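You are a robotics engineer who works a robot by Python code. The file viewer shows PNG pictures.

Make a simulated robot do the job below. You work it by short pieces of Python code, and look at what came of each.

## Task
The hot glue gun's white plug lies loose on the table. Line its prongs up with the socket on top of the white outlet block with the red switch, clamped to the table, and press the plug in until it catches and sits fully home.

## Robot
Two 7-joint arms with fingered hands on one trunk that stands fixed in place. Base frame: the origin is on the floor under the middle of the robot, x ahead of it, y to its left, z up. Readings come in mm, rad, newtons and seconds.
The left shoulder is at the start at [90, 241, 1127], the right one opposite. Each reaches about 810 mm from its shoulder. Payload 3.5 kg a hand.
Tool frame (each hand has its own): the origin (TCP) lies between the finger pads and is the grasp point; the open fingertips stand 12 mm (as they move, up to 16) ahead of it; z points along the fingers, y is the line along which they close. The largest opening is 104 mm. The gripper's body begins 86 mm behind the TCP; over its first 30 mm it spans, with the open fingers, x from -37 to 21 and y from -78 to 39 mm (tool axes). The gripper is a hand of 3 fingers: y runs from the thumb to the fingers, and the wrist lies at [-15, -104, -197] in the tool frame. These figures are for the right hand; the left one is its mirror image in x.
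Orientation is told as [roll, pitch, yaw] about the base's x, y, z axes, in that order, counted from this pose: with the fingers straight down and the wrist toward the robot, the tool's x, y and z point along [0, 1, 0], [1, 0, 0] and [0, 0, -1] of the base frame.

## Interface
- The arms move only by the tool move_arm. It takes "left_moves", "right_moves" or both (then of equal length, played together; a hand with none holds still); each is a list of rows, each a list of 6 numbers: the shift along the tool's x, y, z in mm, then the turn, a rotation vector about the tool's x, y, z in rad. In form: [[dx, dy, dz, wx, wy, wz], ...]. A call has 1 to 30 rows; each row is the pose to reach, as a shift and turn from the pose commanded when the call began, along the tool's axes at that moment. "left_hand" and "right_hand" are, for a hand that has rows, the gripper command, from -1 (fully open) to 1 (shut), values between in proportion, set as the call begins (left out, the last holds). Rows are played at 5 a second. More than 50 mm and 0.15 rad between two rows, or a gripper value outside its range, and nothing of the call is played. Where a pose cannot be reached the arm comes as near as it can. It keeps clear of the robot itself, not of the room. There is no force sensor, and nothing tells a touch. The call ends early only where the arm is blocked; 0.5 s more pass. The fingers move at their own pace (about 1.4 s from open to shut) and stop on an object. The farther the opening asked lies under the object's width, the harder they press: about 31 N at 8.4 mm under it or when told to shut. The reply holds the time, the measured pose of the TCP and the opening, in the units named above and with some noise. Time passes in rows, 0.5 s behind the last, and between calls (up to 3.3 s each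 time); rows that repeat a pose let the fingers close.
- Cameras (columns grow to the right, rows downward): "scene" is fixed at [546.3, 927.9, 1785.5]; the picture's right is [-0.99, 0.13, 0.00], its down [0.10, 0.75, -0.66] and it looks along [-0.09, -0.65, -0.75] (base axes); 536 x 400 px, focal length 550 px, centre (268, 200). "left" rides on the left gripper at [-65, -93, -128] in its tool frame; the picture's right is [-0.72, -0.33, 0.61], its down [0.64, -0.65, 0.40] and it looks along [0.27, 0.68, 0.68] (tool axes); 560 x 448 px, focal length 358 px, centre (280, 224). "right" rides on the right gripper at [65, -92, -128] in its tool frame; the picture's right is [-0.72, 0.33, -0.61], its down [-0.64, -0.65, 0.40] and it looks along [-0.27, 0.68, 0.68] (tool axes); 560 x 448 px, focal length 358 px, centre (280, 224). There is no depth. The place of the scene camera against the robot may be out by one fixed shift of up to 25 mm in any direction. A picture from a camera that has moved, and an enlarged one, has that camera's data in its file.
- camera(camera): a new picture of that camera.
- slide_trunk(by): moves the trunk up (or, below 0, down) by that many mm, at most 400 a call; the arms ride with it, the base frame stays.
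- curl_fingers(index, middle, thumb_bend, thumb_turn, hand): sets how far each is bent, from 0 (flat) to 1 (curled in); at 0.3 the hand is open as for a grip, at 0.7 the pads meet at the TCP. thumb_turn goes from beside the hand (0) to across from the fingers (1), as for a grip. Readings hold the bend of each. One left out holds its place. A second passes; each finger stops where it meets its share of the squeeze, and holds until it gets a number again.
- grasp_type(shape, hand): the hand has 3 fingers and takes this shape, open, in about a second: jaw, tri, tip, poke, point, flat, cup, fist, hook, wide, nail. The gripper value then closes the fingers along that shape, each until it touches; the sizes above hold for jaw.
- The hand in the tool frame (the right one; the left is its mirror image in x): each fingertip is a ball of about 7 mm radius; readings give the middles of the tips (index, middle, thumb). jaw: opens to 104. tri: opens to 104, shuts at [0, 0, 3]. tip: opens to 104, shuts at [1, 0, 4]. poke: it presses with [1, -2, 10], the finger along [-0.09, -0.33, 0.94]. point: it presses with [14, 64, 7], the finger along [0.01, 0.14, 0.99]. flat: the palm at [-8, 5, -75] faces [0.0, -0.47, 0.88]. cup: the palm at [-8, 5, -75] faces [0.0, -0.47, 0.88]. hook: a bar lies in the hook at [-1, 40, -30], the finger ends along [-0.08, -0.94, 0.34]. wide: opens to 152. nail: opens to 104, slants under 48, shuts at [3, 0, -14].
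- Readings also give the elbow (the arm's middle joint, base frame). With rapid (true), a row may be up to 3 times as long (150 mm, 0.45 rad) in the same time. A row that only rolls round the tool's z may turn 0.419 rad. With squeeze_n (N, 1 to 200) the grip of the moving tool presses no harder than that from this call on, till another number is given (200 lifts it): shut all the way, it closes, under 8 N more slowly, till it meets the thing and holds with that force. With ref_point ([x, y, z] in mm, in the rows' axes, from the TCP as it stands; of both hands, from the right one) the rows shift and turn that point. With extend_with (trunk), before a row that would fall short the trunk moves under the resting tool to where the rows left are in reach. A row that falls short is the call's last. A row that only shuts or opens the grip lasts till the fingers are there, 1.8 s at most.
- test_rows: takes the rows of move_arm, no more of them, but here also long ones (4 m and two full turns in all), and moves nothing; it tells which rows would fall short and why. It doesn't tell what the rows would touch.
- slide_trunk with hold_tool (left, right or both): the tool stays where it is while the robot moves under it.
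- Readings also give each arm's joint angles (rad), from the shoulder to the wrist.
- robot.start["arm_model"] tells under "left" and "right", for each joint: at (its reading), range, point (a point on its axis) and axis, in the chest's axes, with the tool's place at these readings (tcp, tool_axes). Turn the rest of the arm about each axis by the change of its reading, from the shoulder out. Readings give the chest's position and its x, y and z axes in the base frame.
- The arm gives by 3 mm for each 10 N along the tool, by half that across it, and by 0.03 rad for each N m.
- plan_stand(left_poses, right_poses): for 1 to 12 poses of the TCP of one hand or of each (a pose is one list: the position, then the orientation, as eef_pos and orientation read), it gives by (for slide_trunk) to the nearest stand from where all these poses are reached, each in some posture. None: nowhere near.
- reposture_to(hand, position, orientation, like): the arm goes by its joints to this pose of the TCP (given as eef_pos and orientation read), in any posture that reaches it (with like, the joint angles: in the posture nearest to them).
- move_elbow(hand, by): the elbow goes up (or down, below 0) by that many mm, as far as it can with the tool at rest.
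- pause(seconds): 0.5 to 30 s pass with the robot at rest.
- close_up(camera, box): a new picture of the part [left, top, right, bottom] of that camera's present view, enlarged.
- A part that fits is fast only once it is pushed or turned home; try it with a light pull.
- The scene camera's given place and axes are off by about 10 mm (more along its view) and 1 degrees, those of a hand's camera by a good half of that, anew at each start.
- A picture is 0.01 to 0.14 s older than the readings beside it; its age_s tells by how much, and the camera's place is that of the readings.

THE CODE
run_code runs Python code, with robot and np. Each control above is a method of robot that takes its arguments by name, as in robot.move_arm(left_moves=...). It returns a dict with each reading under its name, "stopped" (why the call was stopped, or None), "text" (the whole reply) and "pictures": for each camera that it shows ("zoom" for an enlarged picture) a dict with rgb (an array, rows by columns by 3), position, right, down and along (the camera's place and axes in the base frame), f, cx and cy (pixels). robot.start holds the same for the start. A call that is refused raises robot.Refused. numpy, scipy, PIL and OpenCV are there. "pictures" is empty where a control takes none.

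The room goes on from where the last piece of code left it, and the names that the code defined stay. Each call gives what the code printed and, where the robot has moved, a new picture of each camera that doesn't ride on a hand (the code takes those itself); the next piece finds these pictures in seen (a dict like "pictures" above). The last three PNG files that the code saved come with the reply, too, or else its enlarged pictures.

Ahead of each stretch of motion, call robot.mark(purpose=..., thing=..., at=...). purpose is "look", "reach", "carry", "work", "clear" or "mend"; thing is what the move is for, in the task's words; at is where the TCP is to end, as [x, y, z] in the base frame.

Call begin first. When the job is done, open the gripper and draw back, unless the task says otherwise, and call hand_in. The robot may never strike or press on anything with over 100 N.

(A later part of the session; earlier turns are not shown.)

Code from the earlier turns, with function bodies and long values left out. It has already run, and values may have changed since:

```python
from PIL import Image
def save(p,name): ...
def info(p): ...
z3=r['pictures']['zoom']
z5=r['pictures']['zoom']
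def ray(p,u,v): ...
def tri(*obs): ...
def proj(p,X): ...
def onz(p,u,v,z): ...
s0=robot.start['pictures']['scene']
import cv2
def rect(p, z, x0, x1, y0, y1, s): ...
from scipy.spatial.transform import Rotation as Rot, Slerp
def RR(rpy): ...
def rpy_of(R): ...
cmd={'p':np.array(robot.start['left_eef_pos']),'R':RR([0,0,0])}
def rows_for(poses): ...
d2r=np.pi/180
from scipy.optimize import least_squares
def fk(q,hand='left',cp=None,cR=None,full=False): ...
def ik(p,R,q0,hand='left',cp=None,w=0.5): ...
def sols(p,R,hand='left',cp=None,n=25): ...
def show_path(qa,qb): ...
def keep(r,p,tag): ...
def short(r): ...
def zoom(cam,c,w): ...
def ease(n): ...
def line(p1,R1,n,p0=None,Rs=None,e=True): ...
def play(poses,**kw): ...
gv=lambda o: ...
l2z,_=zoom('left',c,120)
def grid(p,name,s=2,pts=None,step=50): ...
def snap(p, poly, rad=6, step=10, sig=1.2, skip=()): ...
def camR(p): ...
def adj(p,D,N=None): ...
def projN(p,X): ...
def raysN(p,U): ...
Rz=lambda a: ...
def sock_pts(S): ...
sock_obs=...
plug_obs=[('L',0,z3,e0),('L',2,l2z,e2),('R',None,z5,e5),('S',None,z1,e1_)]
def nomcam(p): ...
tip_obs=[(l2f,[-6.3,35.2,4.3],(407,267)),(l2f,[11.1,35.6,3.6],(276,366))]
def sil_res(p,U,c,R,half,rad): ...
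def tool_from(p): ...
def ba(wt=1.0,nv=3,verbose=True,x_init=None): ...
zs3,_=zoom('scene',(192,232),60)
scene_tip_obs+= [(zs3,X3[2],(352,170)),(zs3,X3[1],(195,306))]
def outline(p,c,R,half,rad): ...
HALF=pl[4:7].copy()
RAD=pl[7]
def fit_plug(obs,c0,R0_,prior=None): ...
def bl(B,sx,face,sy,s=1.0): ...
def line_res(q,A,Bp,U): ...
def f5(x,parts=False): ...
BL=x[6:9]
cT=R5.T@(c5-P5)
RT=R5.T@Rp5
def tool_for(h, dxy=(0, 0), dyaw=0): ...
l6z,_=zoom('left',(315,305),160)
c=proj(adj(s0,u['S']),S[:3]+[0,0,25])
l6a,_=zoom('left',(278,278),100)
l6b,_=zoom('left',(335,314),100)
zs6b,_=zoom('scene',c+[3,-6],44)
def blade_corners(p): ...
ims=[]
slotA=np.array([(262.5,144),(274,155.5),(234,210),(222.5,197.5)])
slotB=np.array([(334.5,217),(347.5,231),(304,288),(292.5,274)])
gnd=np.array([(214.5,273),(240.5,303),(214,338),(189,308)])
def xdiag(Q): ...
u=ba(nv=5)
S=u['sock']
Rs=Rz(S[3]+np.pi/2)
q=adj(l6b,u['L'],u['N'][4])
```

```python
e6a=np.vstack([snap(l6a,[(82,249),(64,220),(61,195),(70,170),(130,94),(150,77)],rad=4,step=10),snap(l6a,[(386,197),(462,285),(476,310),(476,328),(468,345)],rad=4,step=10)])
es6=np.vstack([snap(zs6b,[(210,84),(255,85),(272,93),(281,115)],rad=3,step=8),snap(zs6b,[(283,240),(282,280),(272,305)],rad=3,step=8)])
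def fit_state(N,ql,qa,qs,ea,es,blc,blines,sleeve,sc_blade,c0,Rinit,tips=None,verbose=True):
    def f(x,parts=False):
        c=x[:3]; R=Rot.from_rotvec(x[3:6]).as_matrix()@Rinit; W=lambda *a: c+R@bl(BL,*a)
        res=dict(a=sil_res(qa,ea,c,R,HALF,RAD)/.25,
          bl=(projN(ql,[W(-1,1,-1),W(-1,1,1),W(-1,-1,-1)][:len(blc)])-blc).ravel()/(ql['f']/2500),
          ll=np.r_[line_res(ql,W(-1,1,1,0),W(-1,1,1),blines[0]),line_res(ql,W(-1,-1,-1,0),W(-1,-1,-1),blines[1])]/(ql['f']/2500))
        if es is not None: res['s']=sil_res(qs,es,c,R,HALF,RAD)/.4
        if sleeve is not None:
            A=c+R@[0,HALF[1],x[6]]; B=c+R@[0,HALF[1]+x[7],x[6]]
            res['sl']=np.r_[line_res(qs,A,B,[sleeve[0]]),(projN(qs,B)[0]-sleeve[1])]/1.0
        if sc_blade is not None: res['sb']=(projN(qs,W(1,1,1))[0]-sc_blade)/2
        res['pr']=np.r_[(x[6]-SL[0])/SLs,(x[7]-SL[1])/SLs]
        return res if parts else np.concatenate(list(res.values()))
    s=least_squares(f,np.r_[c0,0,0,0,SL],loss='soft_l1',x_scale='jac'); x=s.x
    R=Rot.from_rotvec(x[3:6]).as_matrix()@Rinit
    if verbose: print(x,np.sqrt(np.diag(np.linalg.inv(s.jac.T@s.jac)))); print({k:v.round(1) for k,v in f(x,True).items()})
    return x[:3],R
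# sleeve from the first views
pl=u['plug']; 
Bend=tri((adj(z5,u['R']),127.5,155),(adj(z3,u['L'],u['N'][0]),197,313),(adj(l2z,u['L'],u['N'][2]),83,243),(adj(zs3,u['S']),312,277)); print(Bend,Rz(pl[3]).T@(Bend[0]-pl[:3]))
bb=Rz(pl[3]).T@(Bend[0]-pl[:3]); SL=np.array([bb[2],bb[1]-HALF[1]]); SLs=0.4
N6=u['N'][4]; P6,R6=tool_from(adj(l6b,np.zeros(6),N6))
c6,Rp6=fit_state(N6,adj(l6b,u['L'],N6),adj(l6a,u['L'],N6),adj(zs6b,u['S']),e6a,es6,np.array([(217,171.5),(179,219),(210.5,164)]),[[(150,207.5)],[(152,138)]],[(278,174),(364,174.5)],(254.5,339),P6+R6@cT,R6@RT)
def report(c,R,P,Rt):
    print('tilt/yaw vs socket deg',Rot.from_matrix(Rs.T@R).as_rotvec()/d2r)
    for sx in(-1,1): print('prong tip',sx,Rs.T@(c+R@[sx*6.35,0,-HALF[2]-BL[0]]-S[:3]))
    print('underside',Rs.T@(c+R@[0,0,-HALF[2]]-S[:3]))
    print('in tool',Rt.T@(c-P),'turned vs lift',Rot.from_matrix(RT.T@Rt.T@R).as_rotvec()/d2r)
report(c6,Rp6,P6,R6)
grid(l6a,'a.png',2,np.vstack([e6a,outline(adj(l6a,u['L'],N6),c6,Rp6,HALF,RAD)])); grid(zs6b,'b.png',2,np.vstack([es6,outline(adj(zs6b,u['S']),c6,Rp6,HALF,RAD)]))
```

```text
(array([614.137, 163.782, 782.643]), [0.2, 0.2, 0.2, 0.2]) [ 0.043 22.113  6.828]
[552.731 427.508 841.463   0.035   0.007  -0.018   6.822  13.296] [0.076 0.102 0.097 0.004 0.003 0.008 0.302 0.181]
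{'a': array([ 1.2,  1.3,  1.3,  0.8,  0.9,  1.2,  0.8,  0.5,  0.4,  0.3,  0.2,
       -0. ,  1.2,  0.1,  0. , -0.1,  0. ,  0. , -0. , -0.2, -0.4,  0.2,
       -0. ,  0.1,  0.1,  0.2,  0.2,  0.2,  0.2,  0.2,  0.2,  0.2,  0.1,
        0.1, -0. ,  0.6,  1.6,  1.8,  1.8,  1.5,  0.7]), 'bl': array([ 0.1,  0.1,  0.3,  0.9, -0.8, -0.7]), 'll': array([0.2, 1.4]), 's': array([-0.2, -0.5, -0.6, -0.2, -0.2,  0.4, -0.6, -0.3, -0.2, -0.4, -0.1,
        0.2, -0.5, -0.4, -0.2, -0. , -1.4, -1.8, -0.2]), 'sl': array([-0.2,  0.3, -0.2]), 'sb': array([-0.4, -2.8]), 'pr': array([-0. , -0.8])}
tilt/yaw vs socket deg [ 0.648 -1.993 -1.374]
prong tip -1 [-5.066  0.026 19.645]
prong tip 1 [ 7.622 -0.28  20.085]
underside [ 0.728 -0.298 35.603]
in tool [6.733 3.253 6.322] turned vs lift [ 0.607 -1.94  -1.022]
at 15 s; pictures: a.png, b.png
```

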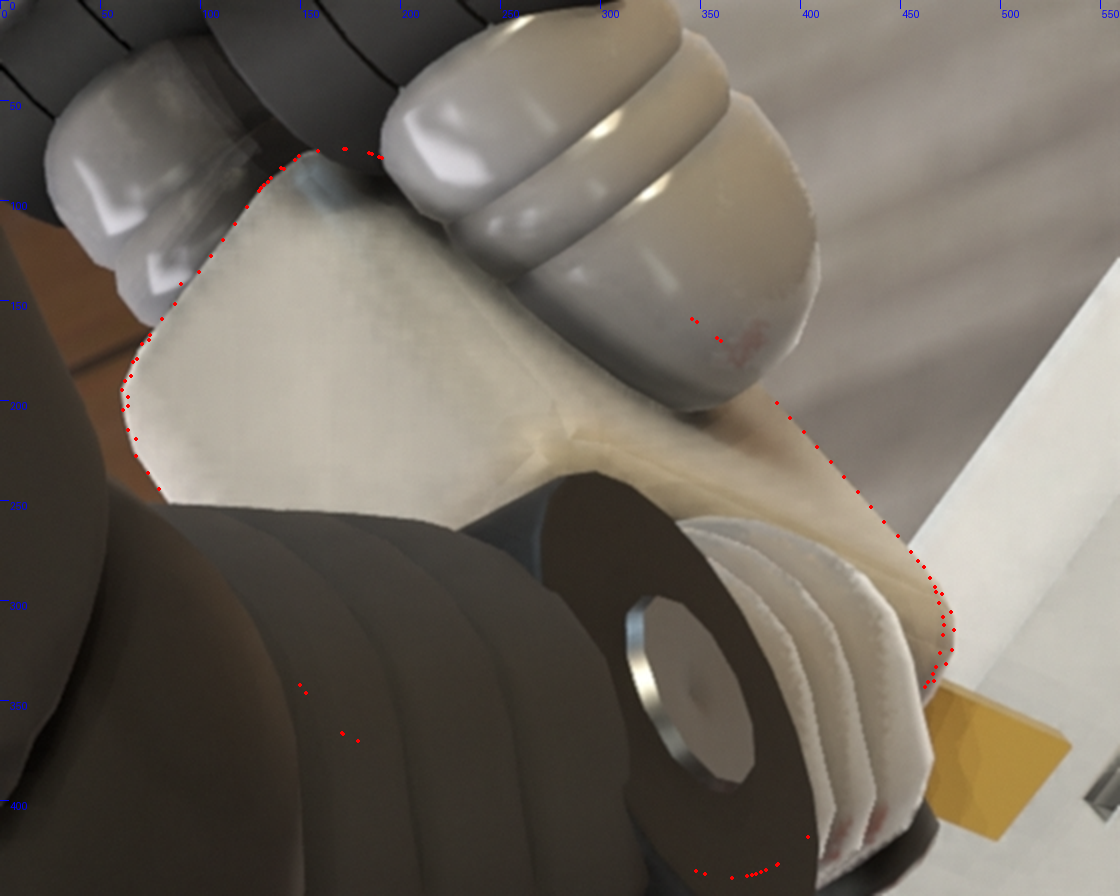

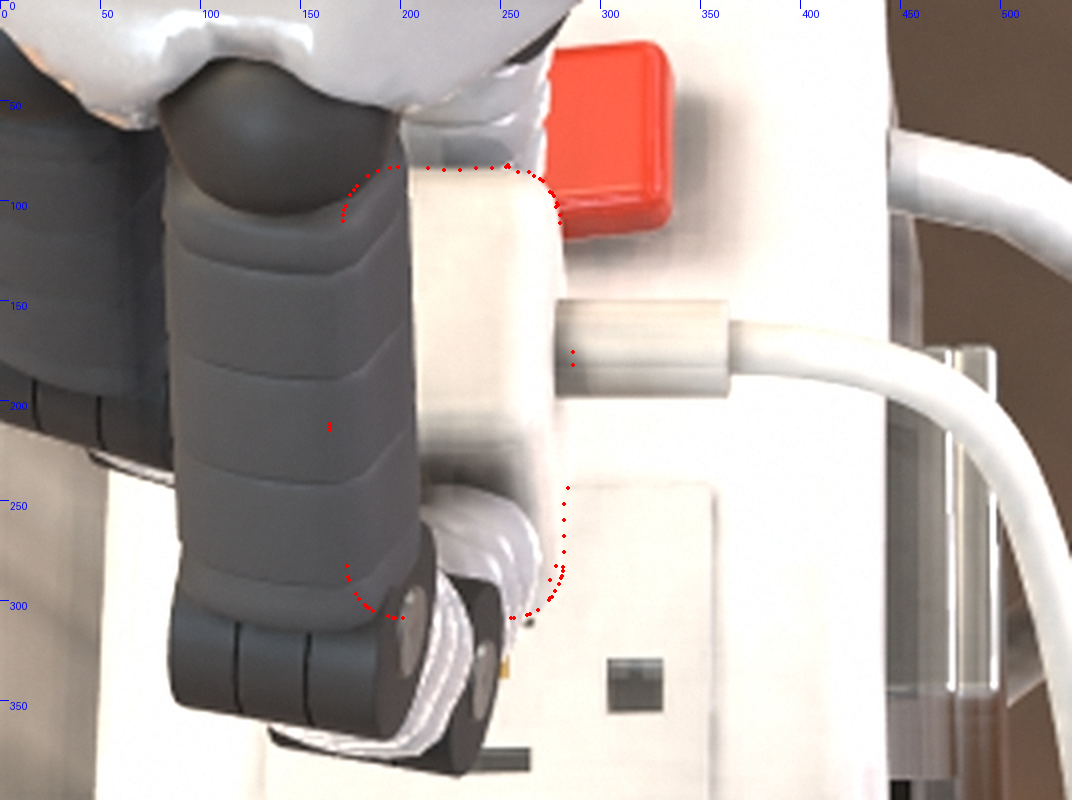

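```python
def ba(wt=1.0,nv=3,verbose=True):
    x0=np.r_[np.zeros(18),552,427,790,-0.11,18,18,18,6.35,11.9, 625,144,775,0.54,13,8.5,15,4,np.zeros(6*nv)]
    def unpack(x): return dict(L=x[:6],R=x[6:12],S=x[12:18],sock=x[18:27],plug=x[27:35],N=x[35:].reshape(-1,6))
    def f(x,parts=False):
        u=unpack(x); res={}
        for k,(c,v,p,U) in enumerate(sock_obs):
            q=adj(p,u[c],None if v is None else u['N'][v]); X=sock_pts(u['sock']); ii=[i for i,a in enumerate(U) if a is not None]
            sg=np.array([[2.0 if i<4 else 0.7] for i in ii])
            res['sock%d%s%s'%(k,c,v)]=((projN(q,X[ii])-np.array([U[i] for i in ii]))/sg).ravel()
        pl=u['plug']
        for c,v,p,U in plug_obs:
            q=adj(p,u[c],None if v is None else u['N'][v])
            res['plug%s%s'%(c,v)]=sil_res(q,U,pl[:3],Rz(pl[3]),pl[4:7],pl[7])/(0.4 if c!='S' else .6)
        res['tips']=np.concatenate([(projN(adj(nomcam(p),u['L']),np.array(X))[0]-U)/(p['f']/190)*wt for p,X,U in tip_obs])
        res['stips']=np.concatenate([(projN(adj(p,u['S']),np.array(X))[0]-U)/(p['f']/1200)/1.2 for p,X,U in scene_tip_obs])
        res['prior']=np.r_[u['L'][:3]/6,u['L'][3:]/.01,u['R'][:3]/6,u['R'][3:]/.01,u['S'][:3]/15,u['S'][3:]/.017,(u['N'][:,:3]/.8).ravel(),(u['N'][:,3:]/.003).ravel()]
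        return res if parts else np.concatenate(list(res.values()))
    s=least_squares(f,x0,loss='soft_l1',x_scale='jac'); u=unpack(s.x)
    sd=unpack(np.sqrt(np.diag(np.linalg.inv(s.jac.T@s.jac))))
    if verbose:
        for k in u: print(k,u[k], '' if k=='N' else sd[k])
        print({k:round(float(np.sqrt((v**2).mean())),2) for k,v in f(s.x,True).items()})
    return u
u=ba(nv=5); S=u['sock']; Rs=Rz(S[3]+np.pi/2)
N6=u['N'][4]; P6,R6=tool_from(adj(l6b,np.zeros(6),N6)); q=adj(l6b,u['L'],N6)
SLOTS=[np.array([Rs.T@(onz(q,a,b,S[2])-S[:3]) for a,b in Q]) for Q in (slotA,slotB,gnd)]
for Q in SLOTS: print(Q[:,:2].round(2).tolist())
c6,Rp6=fit_state(N6,adj(l6b,u['L'],N6),adj(l6a,u['L'],N6),adj(zs6b,u['S']),e6a,es6,np.array([(217,171.5),(179,219),(210.5,164)]),[[(150,207.5)],[(152,138)]],[(278,174),(364,174.5)],None,P6+R6@cT,R6@RT)
report(c6,Rp6,P6,R6); print(P6,rpy_of(R6),cmd['p'],rpy_of(cmd['R']))
```

```text
L [ 2.761  7.913  1.729 -0.003 -0.007 -0.003] [0.975 0.885 1.136 0.004 0.004 0.003]
R [ 0.573 -2.345 -2.766  0.005 -0.004  0.002] [3.15  4.192 3.171 0.009 0.007 0.008]
S [-6.561 -2.677 -1.451 -0.003 -0.002 -0.007] [8.913 8.979 5.135 0.007 0.007 0.006]
sock [552.319 427.208 791.943  -0.112  17.827  17.891  17.784   6.375  11.904] [0.887 0.674 1.238 0.005 0.138 0.133 0.131 0.055 0.069]
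plug [625.544 144.932 775.883   0.542  13.126   8.492  14.798   4.24 ] [0.64  0.762 0.94  0.008 0.117 0.083 0.163 0.299]
N [[-0.179  0.001  0.094 -0.     0.    -0.001]
 [ 0.419 -0.102  0.219  0.    -0.002 -0.002]
 [-0.428  0.236  0.335  0.002  0.     0.002]
 [ 0.669  0.164 -0.302  0.001  0.    -0.001]
 [ 0.21  -0.345 -0.418 -0.002 -0.001  0.001]] 
{'sock0L0': 0.58, 'sock1L1': 0.48, 'sock2L2': 0.77, 'sock3SNone': 0.21, 'sock4L4': 0.7, 'sock5L4': 0.79, 'sock6SNone': 0.09, 'plugL0': 0.58, 'plugL2': 0.27, 'plugRNone': 0.32, 'plugSNone': 0.15, 'plugL3': 0.4, 'tips': 0.41, 'stips': 0.62, 'prior': 0.43}
[[7.45, -3.5], [5.36, -3.53], [5.28, 3.57], [7.45, 3.58]]
[[-5.19, -3.61], [-7.4, -3.57], [-7.36, 3.63], [-5.29, 3.53]]
[[2.44, 9.62], [-2.39, 9.61], [-2.37, 14.15], [2.36, 14.17]]
[552.878 427.072 841.639   0.049   0.006  -0.022   6.869  13.319] [0.071 0.104 0.097 0.004 0.003 0.008 0.3   0.177]
{'a': array([ 0.7,  0.7,  0.8,  0.3,  0.4,  0.8,  0.4,  0.2,  0.2,  0.1,  0. ,
       -0.1,  1.1, -0.1, -0.1, -0.2, -0.1, -0.1, -0.1, -0.3, -0.4,  0.2,
       -0.1, -0. ,  0. ,  0. ,  0.1,  0.1,  0.1,  0.1,  0.1,  0.1,  0.1,
        0. , -0.2,  0.3,  1.1,  1.2,  1.1,  0.8, -0.1]), 'bl': array([ 0.4,  0.1,  0.2,  1. , -0.6, -0.8]), 'll': array([-0.2,  1.1]), 's': array([-0.3, -0.6, -0.6, -0.3, -0.2,  0.4, -0.6, -0.3, -0.2, -0.4, -0.1,
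        0.3, -0.4, -0.2, -0. ,  0.2, -1.2, -1.8, -0.2]), 'sl': array([-0.1,  0.2, -0. ]), 'pr': array([ 0.1, -0.8])}
tilt/yaw vs socket deg [ 0.692 -2.767 -1.496]
prong tip -1 [-4.935 -0.054 18.893]
prong tip 1 [ 7.746 -0.389 19.504]
underside [ 0.643 -0.402 34.928]
in tool [6.337 2.711 5.699] turned vs lift [ 0.683 -2.733 -1.267]
[557.832 421.604 846.694] [ 0.064 -0.079  1.173] [557.641 421.203 846.052] [ 0.063 -0.079  1.177]
at 15 s; pictures: none, as the robot has not moved
```

```python
def correct(c,R,h,gain=1.0,gxy=1.0):
    tip=c+R@[0,0,-HALF[2]-BL[0]]
    dR=Rot.from_rotvec(gain*Rot.from_matrix(Rs@R.T).as_rotvec()).as_matrix()
    goal=S[:3]+[0,0,h]; goal[:2]=tip[:2]+gxy*(goal[:2]-tip[:2])
    return goal+dR@(cmd['p']-tip),dR@cmd['R']
pe,Re=correct(c6,Rp6,3.0,0.85); print(pe,rpy_of(Re))
r=play(line(pe,Re,5))
def shots():
    a,_=zoom('left',(278,278),100); b,_=zoom('left',(318,300),80); s_,_=zoom('scene',proj(adj(s0,u['S']),S[:3]+[-8,0,18]),44); return a,b,s_
l7a,l7b,zs7=shots(); print(tool_from(l7a)[0],rpy_of(tool_from(l7a)[1]))
grid(l7a,'a.png',2); grid(l7b,'b.png',2); grid(zs7,'c.png',2)
```

```text
[557.213 421.411 830.157] [ 0.042 -0.042  1.2  ]
stopped None t 16.7 pos [556.9, 421.8, 829.8] ori [0.047, -0.045, 1.197] open 17.2 tips [[-5.1, 6.8, 2.8], [12.5, 18.8, 4.8], [2.6, -12.3, 2.1]] bend [0.71, 0.6, 0.63, 1.0] q [1.183, 0.906, -1.084, 1.632, 0.555, -1.794, 1.73] chest [71.0, -0.7, 1130.1]
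cmd [557.213 421.411 830.157] [ 0.042 -0.042  1.2  ]
[556.361 422.64  830.726] [ 0.045 -0.042  1.197]
at 17 s; pictures: scene, a.png, b.png, c.png
```

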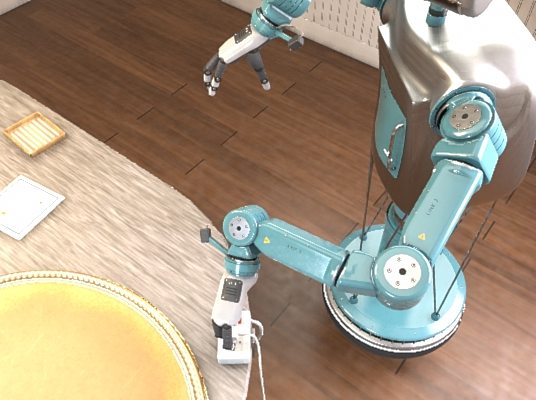

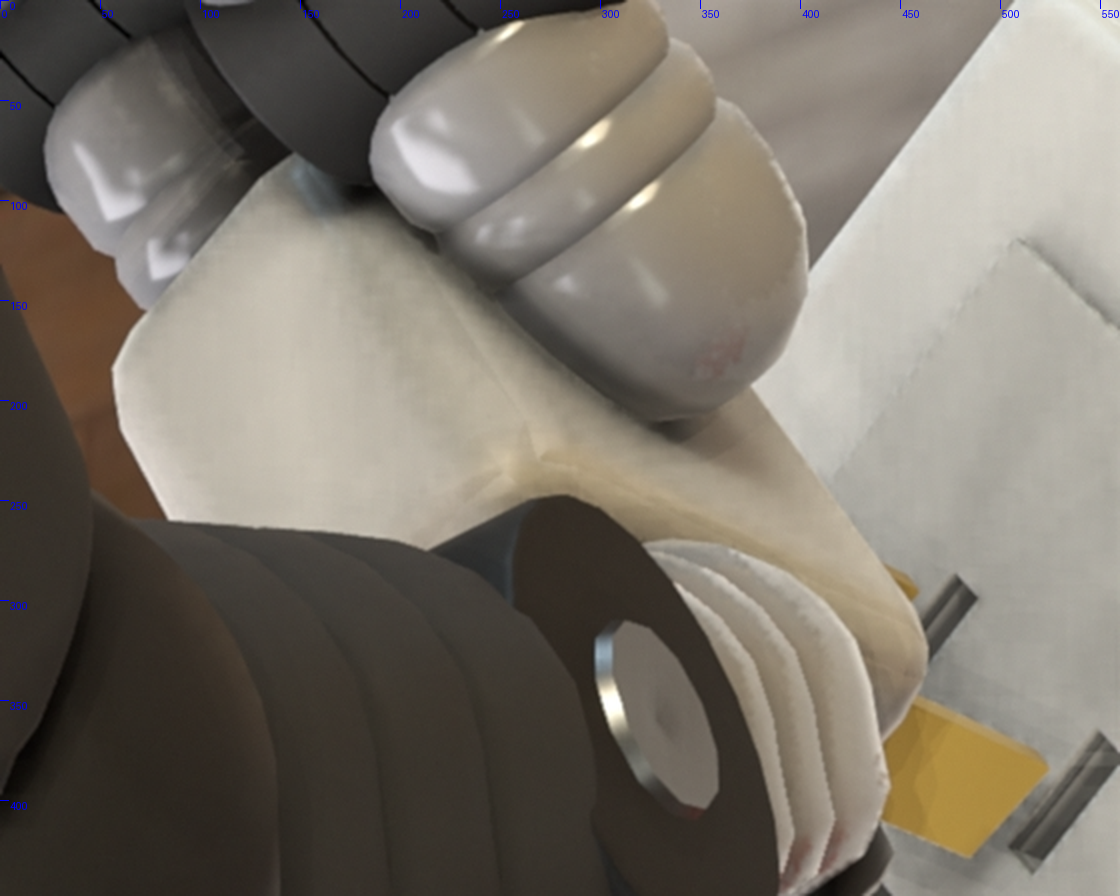

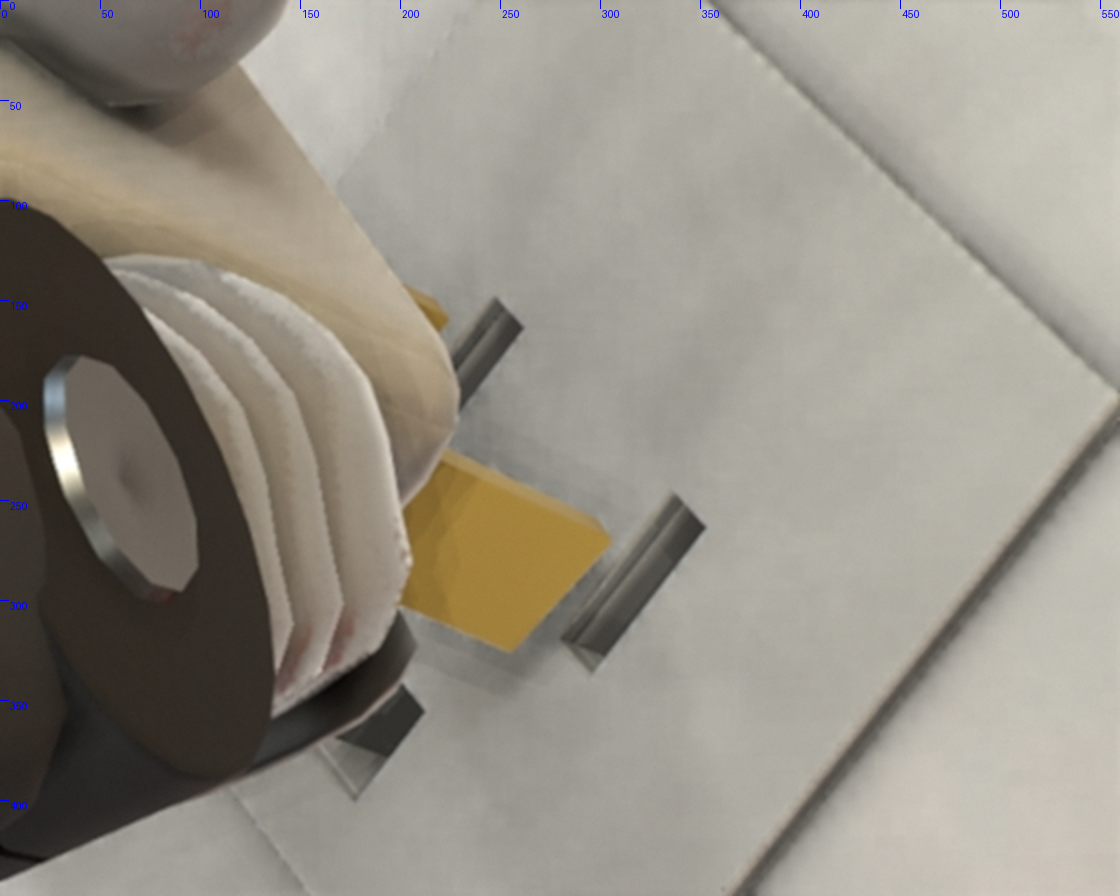

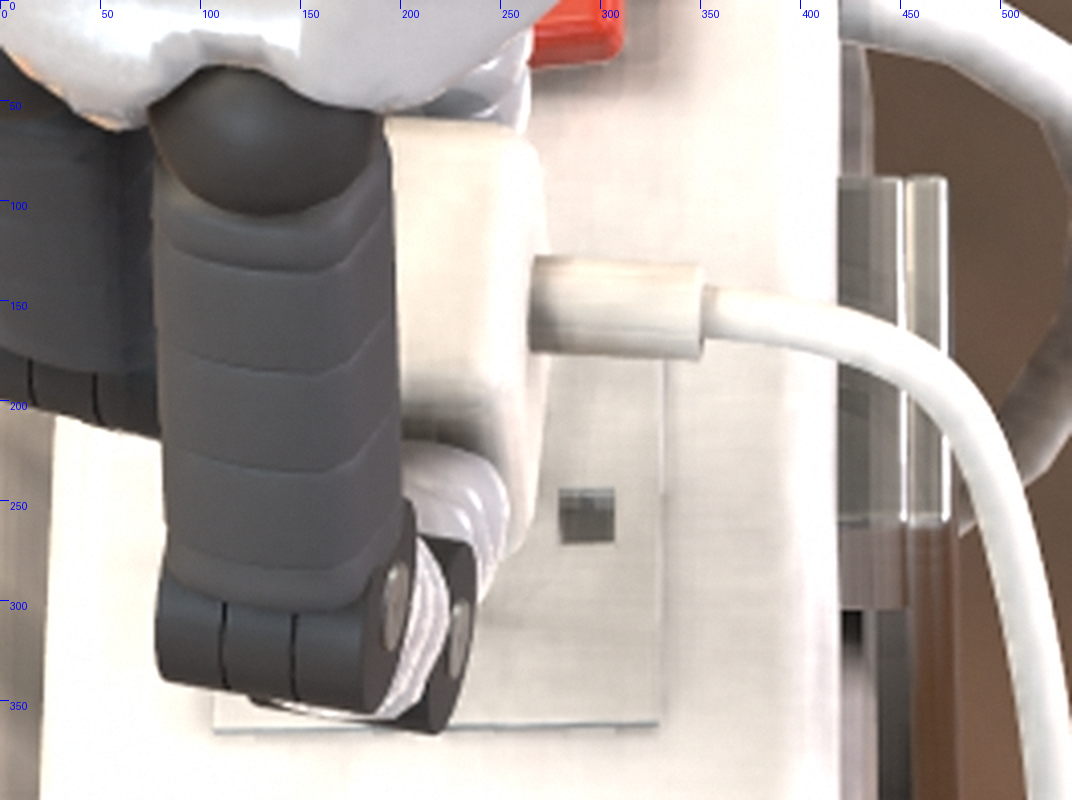

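```python
l8a,l8b,zs8=shots(); print(tool_from(l8a)[0],rpy_of(tool_from(l8a)[1]))
print(blade_corners(l7b),blade_corners(l8b))
grid(l8a,'a.png',2); grid(l8b,'b.png',2); grid(zs8,'c.png',2)
```

```text
[556.366 422.77  830.754] [ 0.045 -0.043  1.197]
((303, 269), (256, 323)) ((304, 269), (256, 323))
at 17 s; pictures: a.png, b.png, c.png
```

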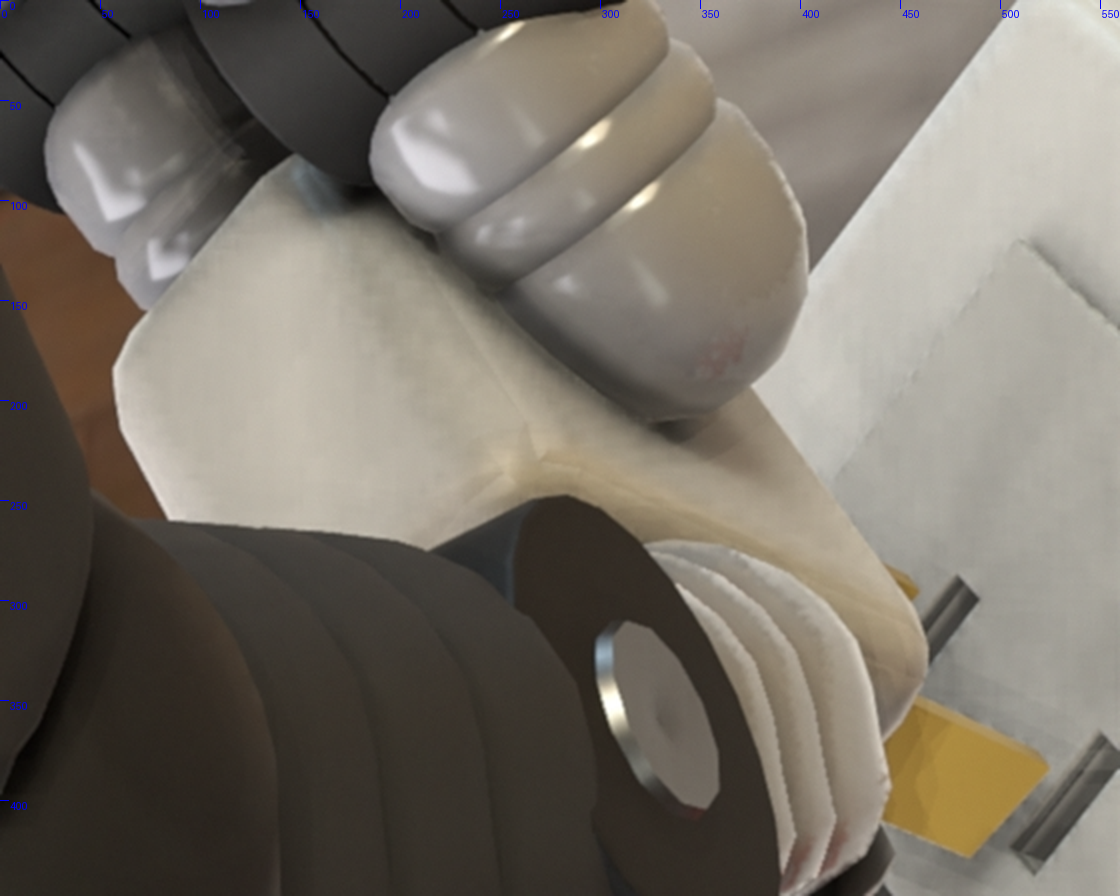

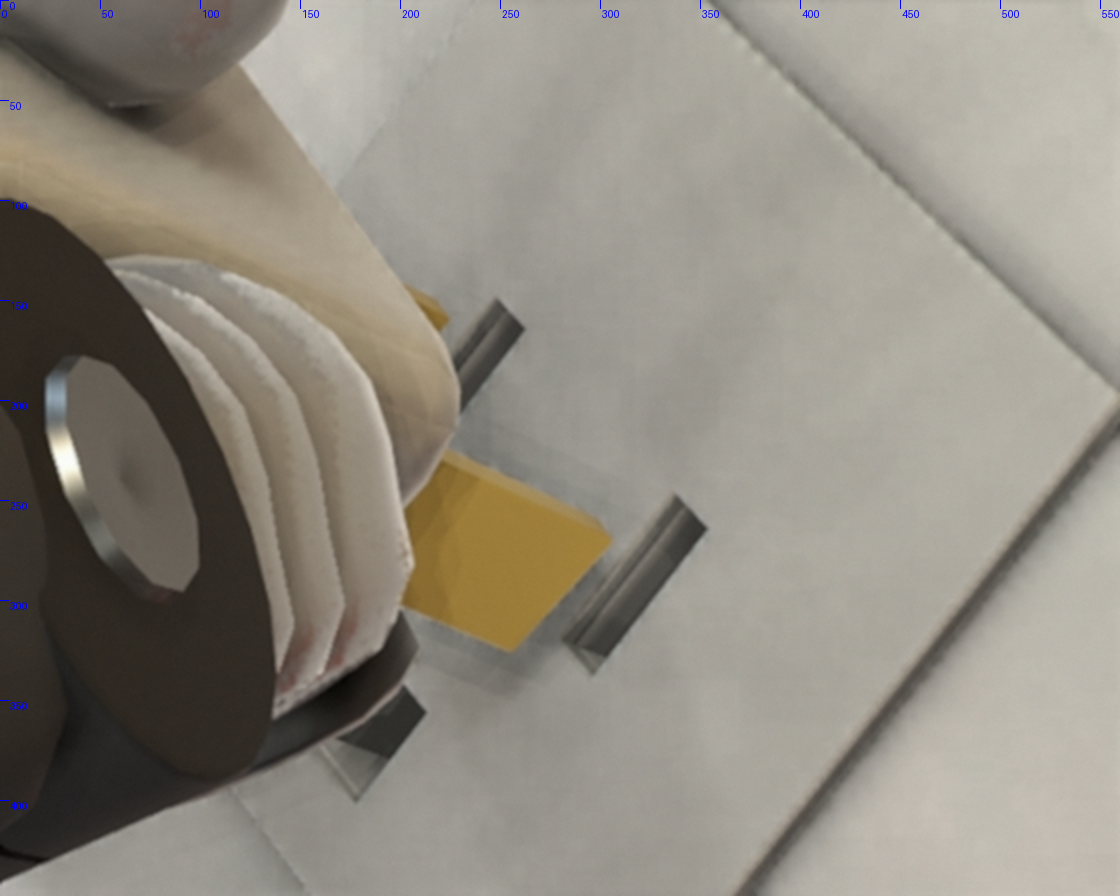

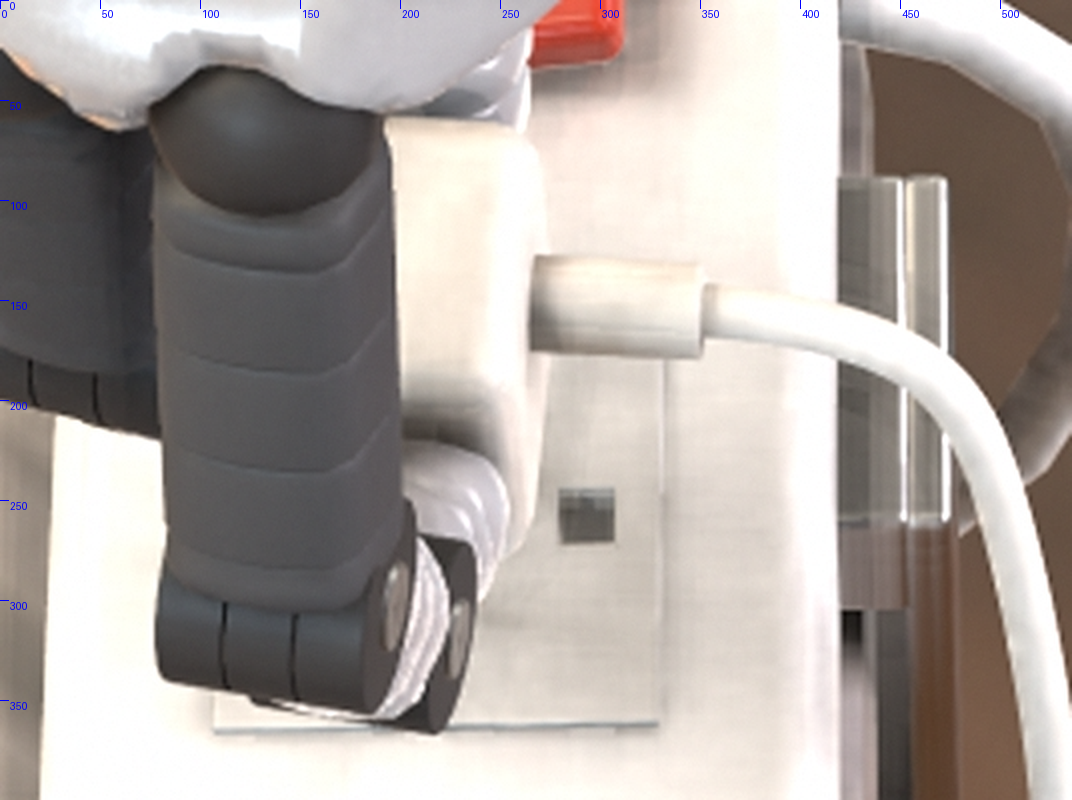

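```python
def fit_N(p,pairs,N0):
    X=np.array([S[:3]+Rs@a for a,_ in pairs]); U=np.array([b for _,b in pairs],float)
    def f(N): return np.r_[(projN(adj(p,u['L'],N),X)-U).ravel()/0.7,(N-N0)[:3]/.6,(N-N0)[3:]/.002]
    s=least_squares(f,N0,x_scale=[1,1,1,.003,.003,.003]); print('N',s.x,'rms',np.sqrt((s.fun[:-6]**2).mean())); return s.x
A_,B_,G_=SLOTS
N8=fit_N(l8b,[(A_[0],(249,149)),(A_[1],(262.5,164)),(B_[0],(338,247)),(B_[1],(354,264)),(B_[2],(296.5,338)),(B_[3],(281.5,320)),(G_[1],(213.5,356)),(G_[2],(178,401))],N6)
P8,R8=tool_from(adj(l8b,np.zeros(6),N8))
e8a=np.vstack([snap(l8a,[(83,258),(60,212),(57,185),(66,163),(128,90),(146,79)],rad=4,step=10),snap(l8a,[(378,196),(445,286),(462,318),(462,342),(445,364)],rad=4,step=10)])
es8=np.vstack([snap(zs8,[(198,59),(245,62),(264,70),(272,95),(274,120)],rad=3,step=8),snap(zs8,[(274,185),(268,245),(262,272),(254,280)],rad=3,step=8)])
SL=np.array([6.85,13.3]); SLs=0.2
ql=adj(l8b,u['L'],N8)
c8,Rp8=fit_state(N8,ql,adj(l8a,u['L'],N8),adj(zs8,u['S']),e8a,es8,np.array([(306.5,270),(256.5,326.5),(298,259)]),[[(201,302)],[(224,225)]],[(266,151.5),(351,155.5)],None,P8+R8@cT,R8@RT)
report(c8,Rp8,P8,R8)
print('far prong corner',projN(ql,[c8+Rp8@bl(BL,1,-1,-1),c8+Rp8@bl(BL,1,1,-1)]),'seen (224,161),(217,151)')
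grid(l8a,'a.png',2,np.vstack([e8a,outline(adj(l8a,u['L'],N8),c8,Rp8,HALF,RAD)])); grid(zs8,'b.png',2,np.vstack([es8,outline(adj(zs8,u['S']),c8,Rp8,HALF,RAD)]))
```

```text
N [ 0.635 -0.02  -0.435 -0.001 -0.002  0.   ] rms 0.5676289591511923
[551.561 428.509 824.922   0.036   0.016  -0.085   6.831  13.214] [0.061 0.082 0.092 0.004 0.003 0.007 0.185 0.146]
{'a': array([ 0.6,  0.6,  0.7,  0.5,  0.6,  0.2,  0.3,  0.7,  0.5,  0.2,  0.3,
        0.2,  1.8,  0.8, -0.1, -0.1, -0.1, -0.1, -0.1, -0.1, -0.2, -0.5,
        0.2,  0.1,  0.1, -0. , -0. , -0.1,  0.4,  0.3,  0.1,  0.1,  0. ,
        0. ,  0.2,  0.6,  0.8,  1.2,  1.3,  0.1,  1.1,  1.4]), 'bl': array([ 0.2, -0.1, -0.4,  0.1,  0.5, -0.2]), 'll': array([-0.6,  1.2]), 's': array([-0.2, -0. ,  0.1, -0.2, -0.2, -0.4, -0.4, -0.2, -0.5, -0.2, -0.2,
        0.1,  0.2, -0.1, -0.4,  0.1, -0.1,  0. , -0.1, -0.1, -0.2, -0.3,
       -0.1, -0.1, -0.3, -0.3,  0.3]), 'sl': array([-0.1,  0.3, -0.4]), 'pr': array([-0.1, -0.4])}
tilt/yaw vs socket deg [ 0.673  0.403 -3.72 ]
prong tip -1 [-5.331  1.675  2.493]
prong tip 1 [7.342 0.851 2.399]
underside [ 1.11   1.075 18.194]
in tool [7.205 3.207 5.65 ] turned vs lift [ 1.308 -1.895 -4.831]
far prong corner [[225.427 161.591]
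 [217.931 151.612]] seen (224,161),(217,151)
at 17 s; pictures: a.png, b.png
```

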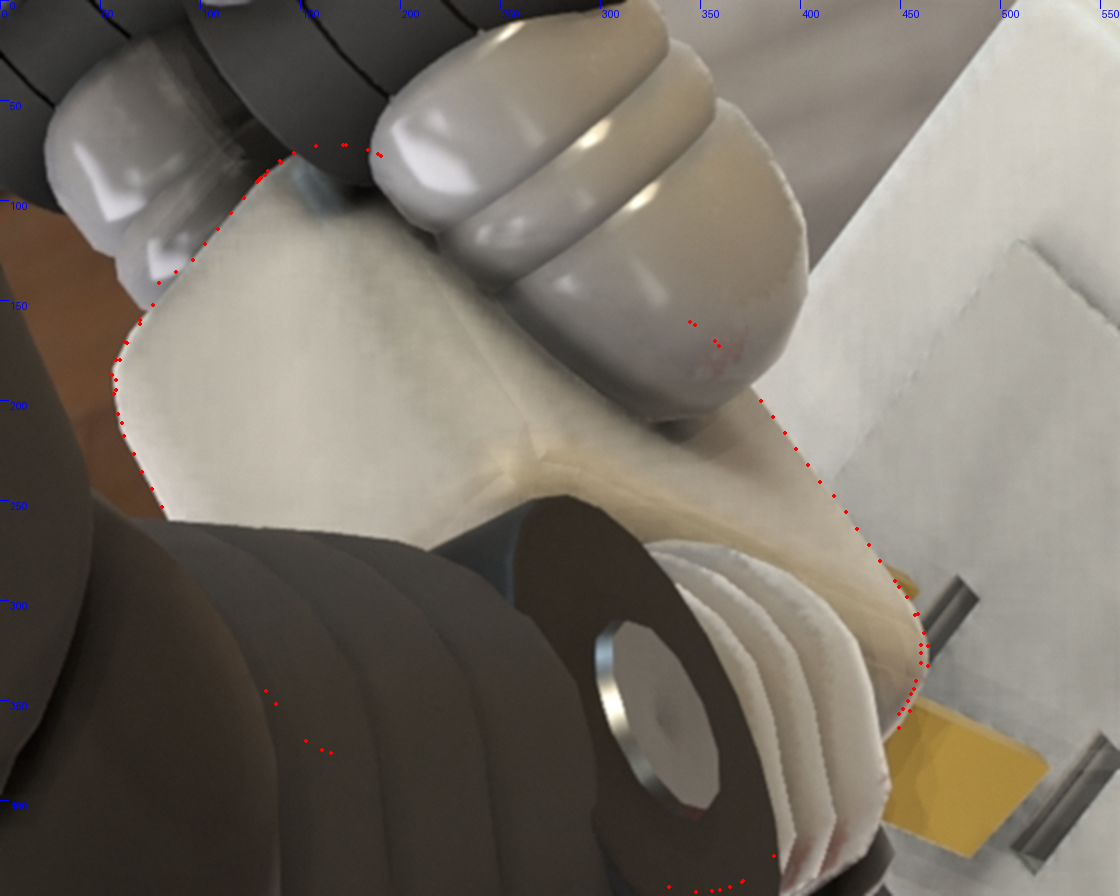

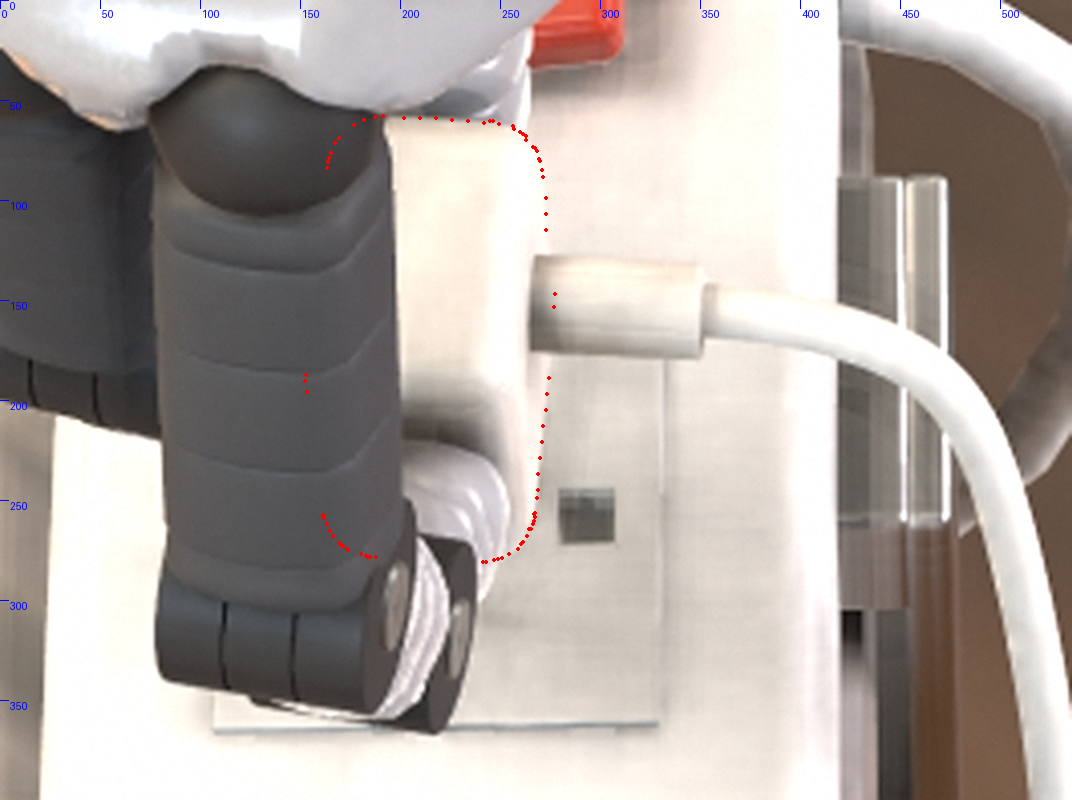

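```python
pe,Re=correct(c8,Rp8,1.8,0.9); print(pe,rpy_of(Re))
robot.mark(purpose='work',thing="plug into the socket of the white outlet block",at=[float(v) for v in pe-[0,0,18]])
poses=line(pe,Re,2,e=False)+[(pe-[0,0,d],Re) for d in (0.8,2.5,4.5)]
r=play(poses)
l9a,l9b,zs9=shots(); print(tool_from(l9a)[0],rpy_of(tool_from(l9a)[1]))
grid(l9a,'a.png',2); grid(l9b,'b.png',2); grid(zs9,'c.png',2)
```

```text
[558.355 420.441 829.544] [ 0.033 -0.05   1.259]
stopped None t 18.7 pos [558.6, 419.5, 824.8] ori [0.033, -0.048, 1.257] open 17.2 tips [[-5.1, 6.8, 2.8], [10.9, 20.0, 3.5], [1.7, -13.6, 2.5]] bend [0.71, 0.6, 0.63, 1.0] q [1.178, 0.878, -1.077, 1.602, 0.541, -1.817, 1.778] chest [71.0, -0.7, 1130.1]
cmd [558.355 420.441 825.044] [ 0.033 -0.05   1.259]
[558.323 421.379 825.366] [ 0.033 -0.044  1.256]
at 19 s; pictures: scene, a.png, b.png, c.png
```

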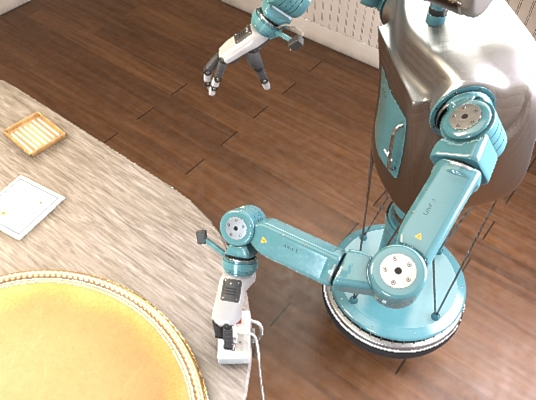

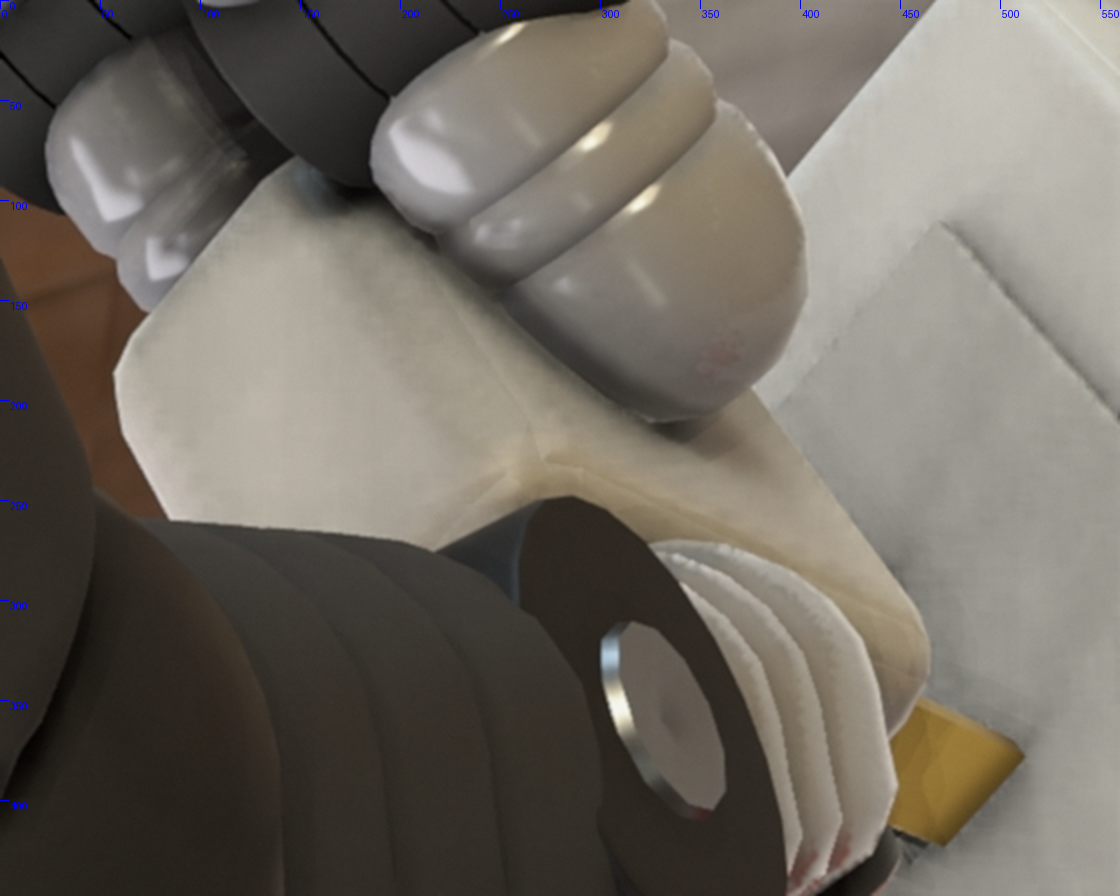

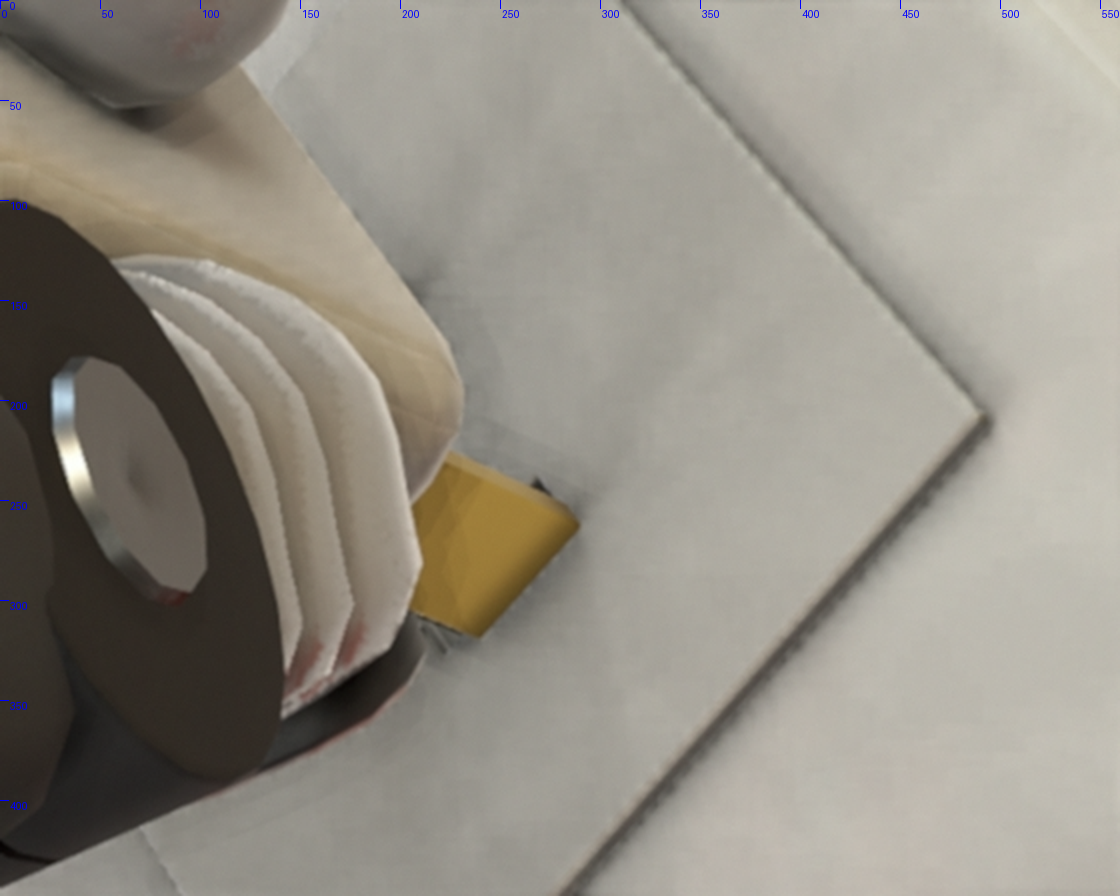

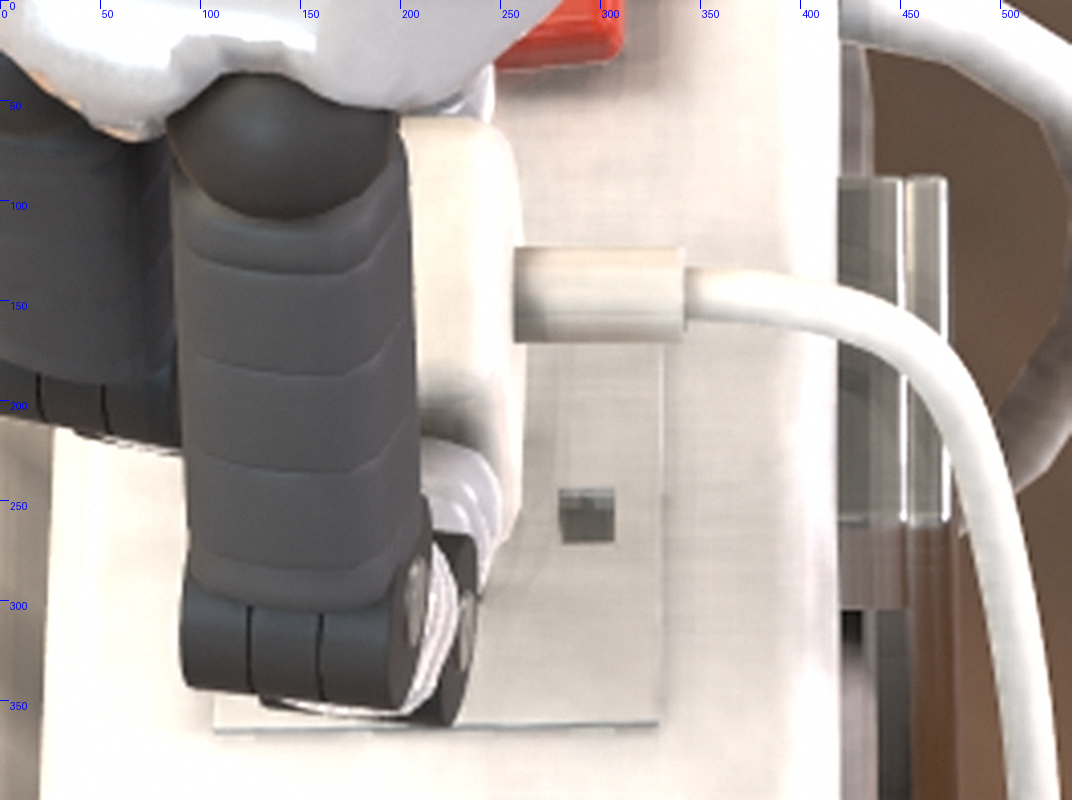

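```python
PL=np.array([Rs.T@(X-S[:3]) for X in sock_pts(S)])
fr8=Rs.T@(onz(adj(l6b,u['L'],N6),506.5,178.5,S[2])-S[:3])
N9=fit_N(l9b,[(B_[0],(268.5,238.5)),(B_[2],(222.5,327.5)),(fr8,(492,207.5))],N8)
q9=adj(l9b,u['L'],N9)
print('prong meets plate at',[(Rs.T@(onz(q9,a,b,S[2])-S[:3])).round(2) for a,b in ((290,262),(241,319))],'centred would be x=%.2f, y=-+%.2f'%(-6.35-BL[2]/2,BL[1]/2))
P9,R9=tool_from(adj(l9b,np.zeros(6),N9))
e9a=np.vstack([snap(l9a,[(83,258),(60,212),(57,185),(66,163),(128,92),(146,80)],rad=4,step=10),snap(l9a,[(378,196),(445,286),(464,318),(464,342),(447,364)],rad=4,step=10)])
es9=np.vstack([snap(zs9,[(203,58),(238,59),(252,68),(259,95),(261,118)],rad=3,step=8),snap(zs9,[(263,178),(262,245),(256,265),(250,272)],rad=3,step=8)])
def fit_in(ql,qa,qs,ea,es,hits,blines,sleeve,c0,Rinit):
    def f(x,parts=False):
        c=x[:3]; R=Rot.from_rotvec(x[3:6]).as_matrix()@Rinit; W=lambda *a: c+R@bl(BL,*a)
        res=dict(a=sil_res(qa,ea,c,R,HALF,RAD)/.25,s=sil_res(qs,es,c,R,HALF,RAD)/.4)
        if hits is not None:
            H=[]
            for sy in(-1,1):
                a,b=W(-1,1,sy,0),W(-1,1,sy); H.append(a+(b-a)*(S[2]-a[2])/(b[2]-a[2]))
            res['h']=(projN(ql,H)-hits).ravel()/1.5
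            res['ll']=np.r_[line_res(ql,W(-1,1,1,0),W(-1,1,1),blines[0]),line_res(ql,W(-1,-1,-1,0),W(-1,-1,-1),blines[1])]
        A=c+R@[0,HALF[1],SL[0]]; B=c+R@[0,HALF[1]+SL[1],SL[0]]
        res['sl']=np.r_[line_res(qs,A,B,[sleeve[0]]),(projN(qs,B)[0]-sleeve[1])]
        return res if parts else np.concatenate(list(res.values()))
    s=least_squares(f,np.r_[c0,0,0,0],loss='soft_l1',x_scale='jac'); x=s.x
    print({k:round(float(np.sqrt((v**2).mean())),2) for k,v in f(x,True).items()},np.sqrt(np.diag(np.linalg.inv(s.jac.T@s.jac))))
    return x[:3],Rot.from_rotvec(x[3:6]).as_matrix()@Rinit
cT8,RT8=R8.T@(c8-P8),R8.T@Rp8
c9,Rp9=fit_in(q9,adj(l9a,u['L'],N9),adj(zs9,u['S']),e9a,es9,np.array([(290,262),(241,319)]),[[(207,305)],[(226,226)]],[(258,147.5),(342,147.5)],P9+R9@cT8,R9@RT8)
report(c9,Rp9,P9,R9)
```

```text
N [ 0.688 -0.35  -0.032 -0.001 -0.002  0.001] rms 0.7844260386964893
prong meets plate at [array([-8.06, -3.77,  0.  ]), array([-8.14,  1.96,  0.  ])] centred would be x=-6.97, y=-+2.94
{'a': 0.51, 's': 0.28, 'h': 0.55, 'll': 1.16, 'sl': 0.41} [0.06  0.086 0.091 0.005 0.003 0.007]
tilt/yaw vs socket deg [ 0.142 -0.429 -0.458]
prong tip -1 [-7.493 -0.921 -2.349]
prong tip 1 [ 5.206 -1.023 -2.254]
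underside [-1.261 -1.01  13.446]
in tool [6.726 2.454 5.285] turned vs lift [ 1.457 -2.796 -4.939]
at 19 s; pictures: none, as the robot has not moved
```

```python
sh=Rs@np.array([1.0,0.85,0]); p0=cmd['p'].copy(); Re=cmd['R']
poses=[(p0+sh*a-[0,0,d],Re) for a,d in ((.7,0.5),(1,2),(1,4.5),(1,7),(1,9.5),(1,12),(1,14),(1,15.5))]
r=play(poses)
l10a,l10b,zs10=shots(); print(tool_from(l10a)[0],rpy_of(tool_from(l10a)[1]))
grid(l10a,'a.png',2); grid(l10b,'b.png',2); grid(zs10,'c.png',2)
```

```text
stopped None t 20.9 pos [558.5, 420.3, 811.7] ori [0.032, -0.048, 1.259] open 16.6 tips [[-5.4, 6.8, 1.8], [16.2, 18.1, 3.7], [-0.8, -11.6, 1.4]] bend [0.71, 0.61, 0.64, 1.0] q [1.15, 0.873, -1.08, 1.588, 0.527, -1.787, 1.792] chest [70.8, -0.9, 1130.2]
cmd [557.622 421.529 809.544] [ 0.033 -0.05   1.259]
[557.451 422.098 810.982] [ 0.032 -0.044  1.257]
at 21 s; pictures: scene, a.png, b.png, c.png
```

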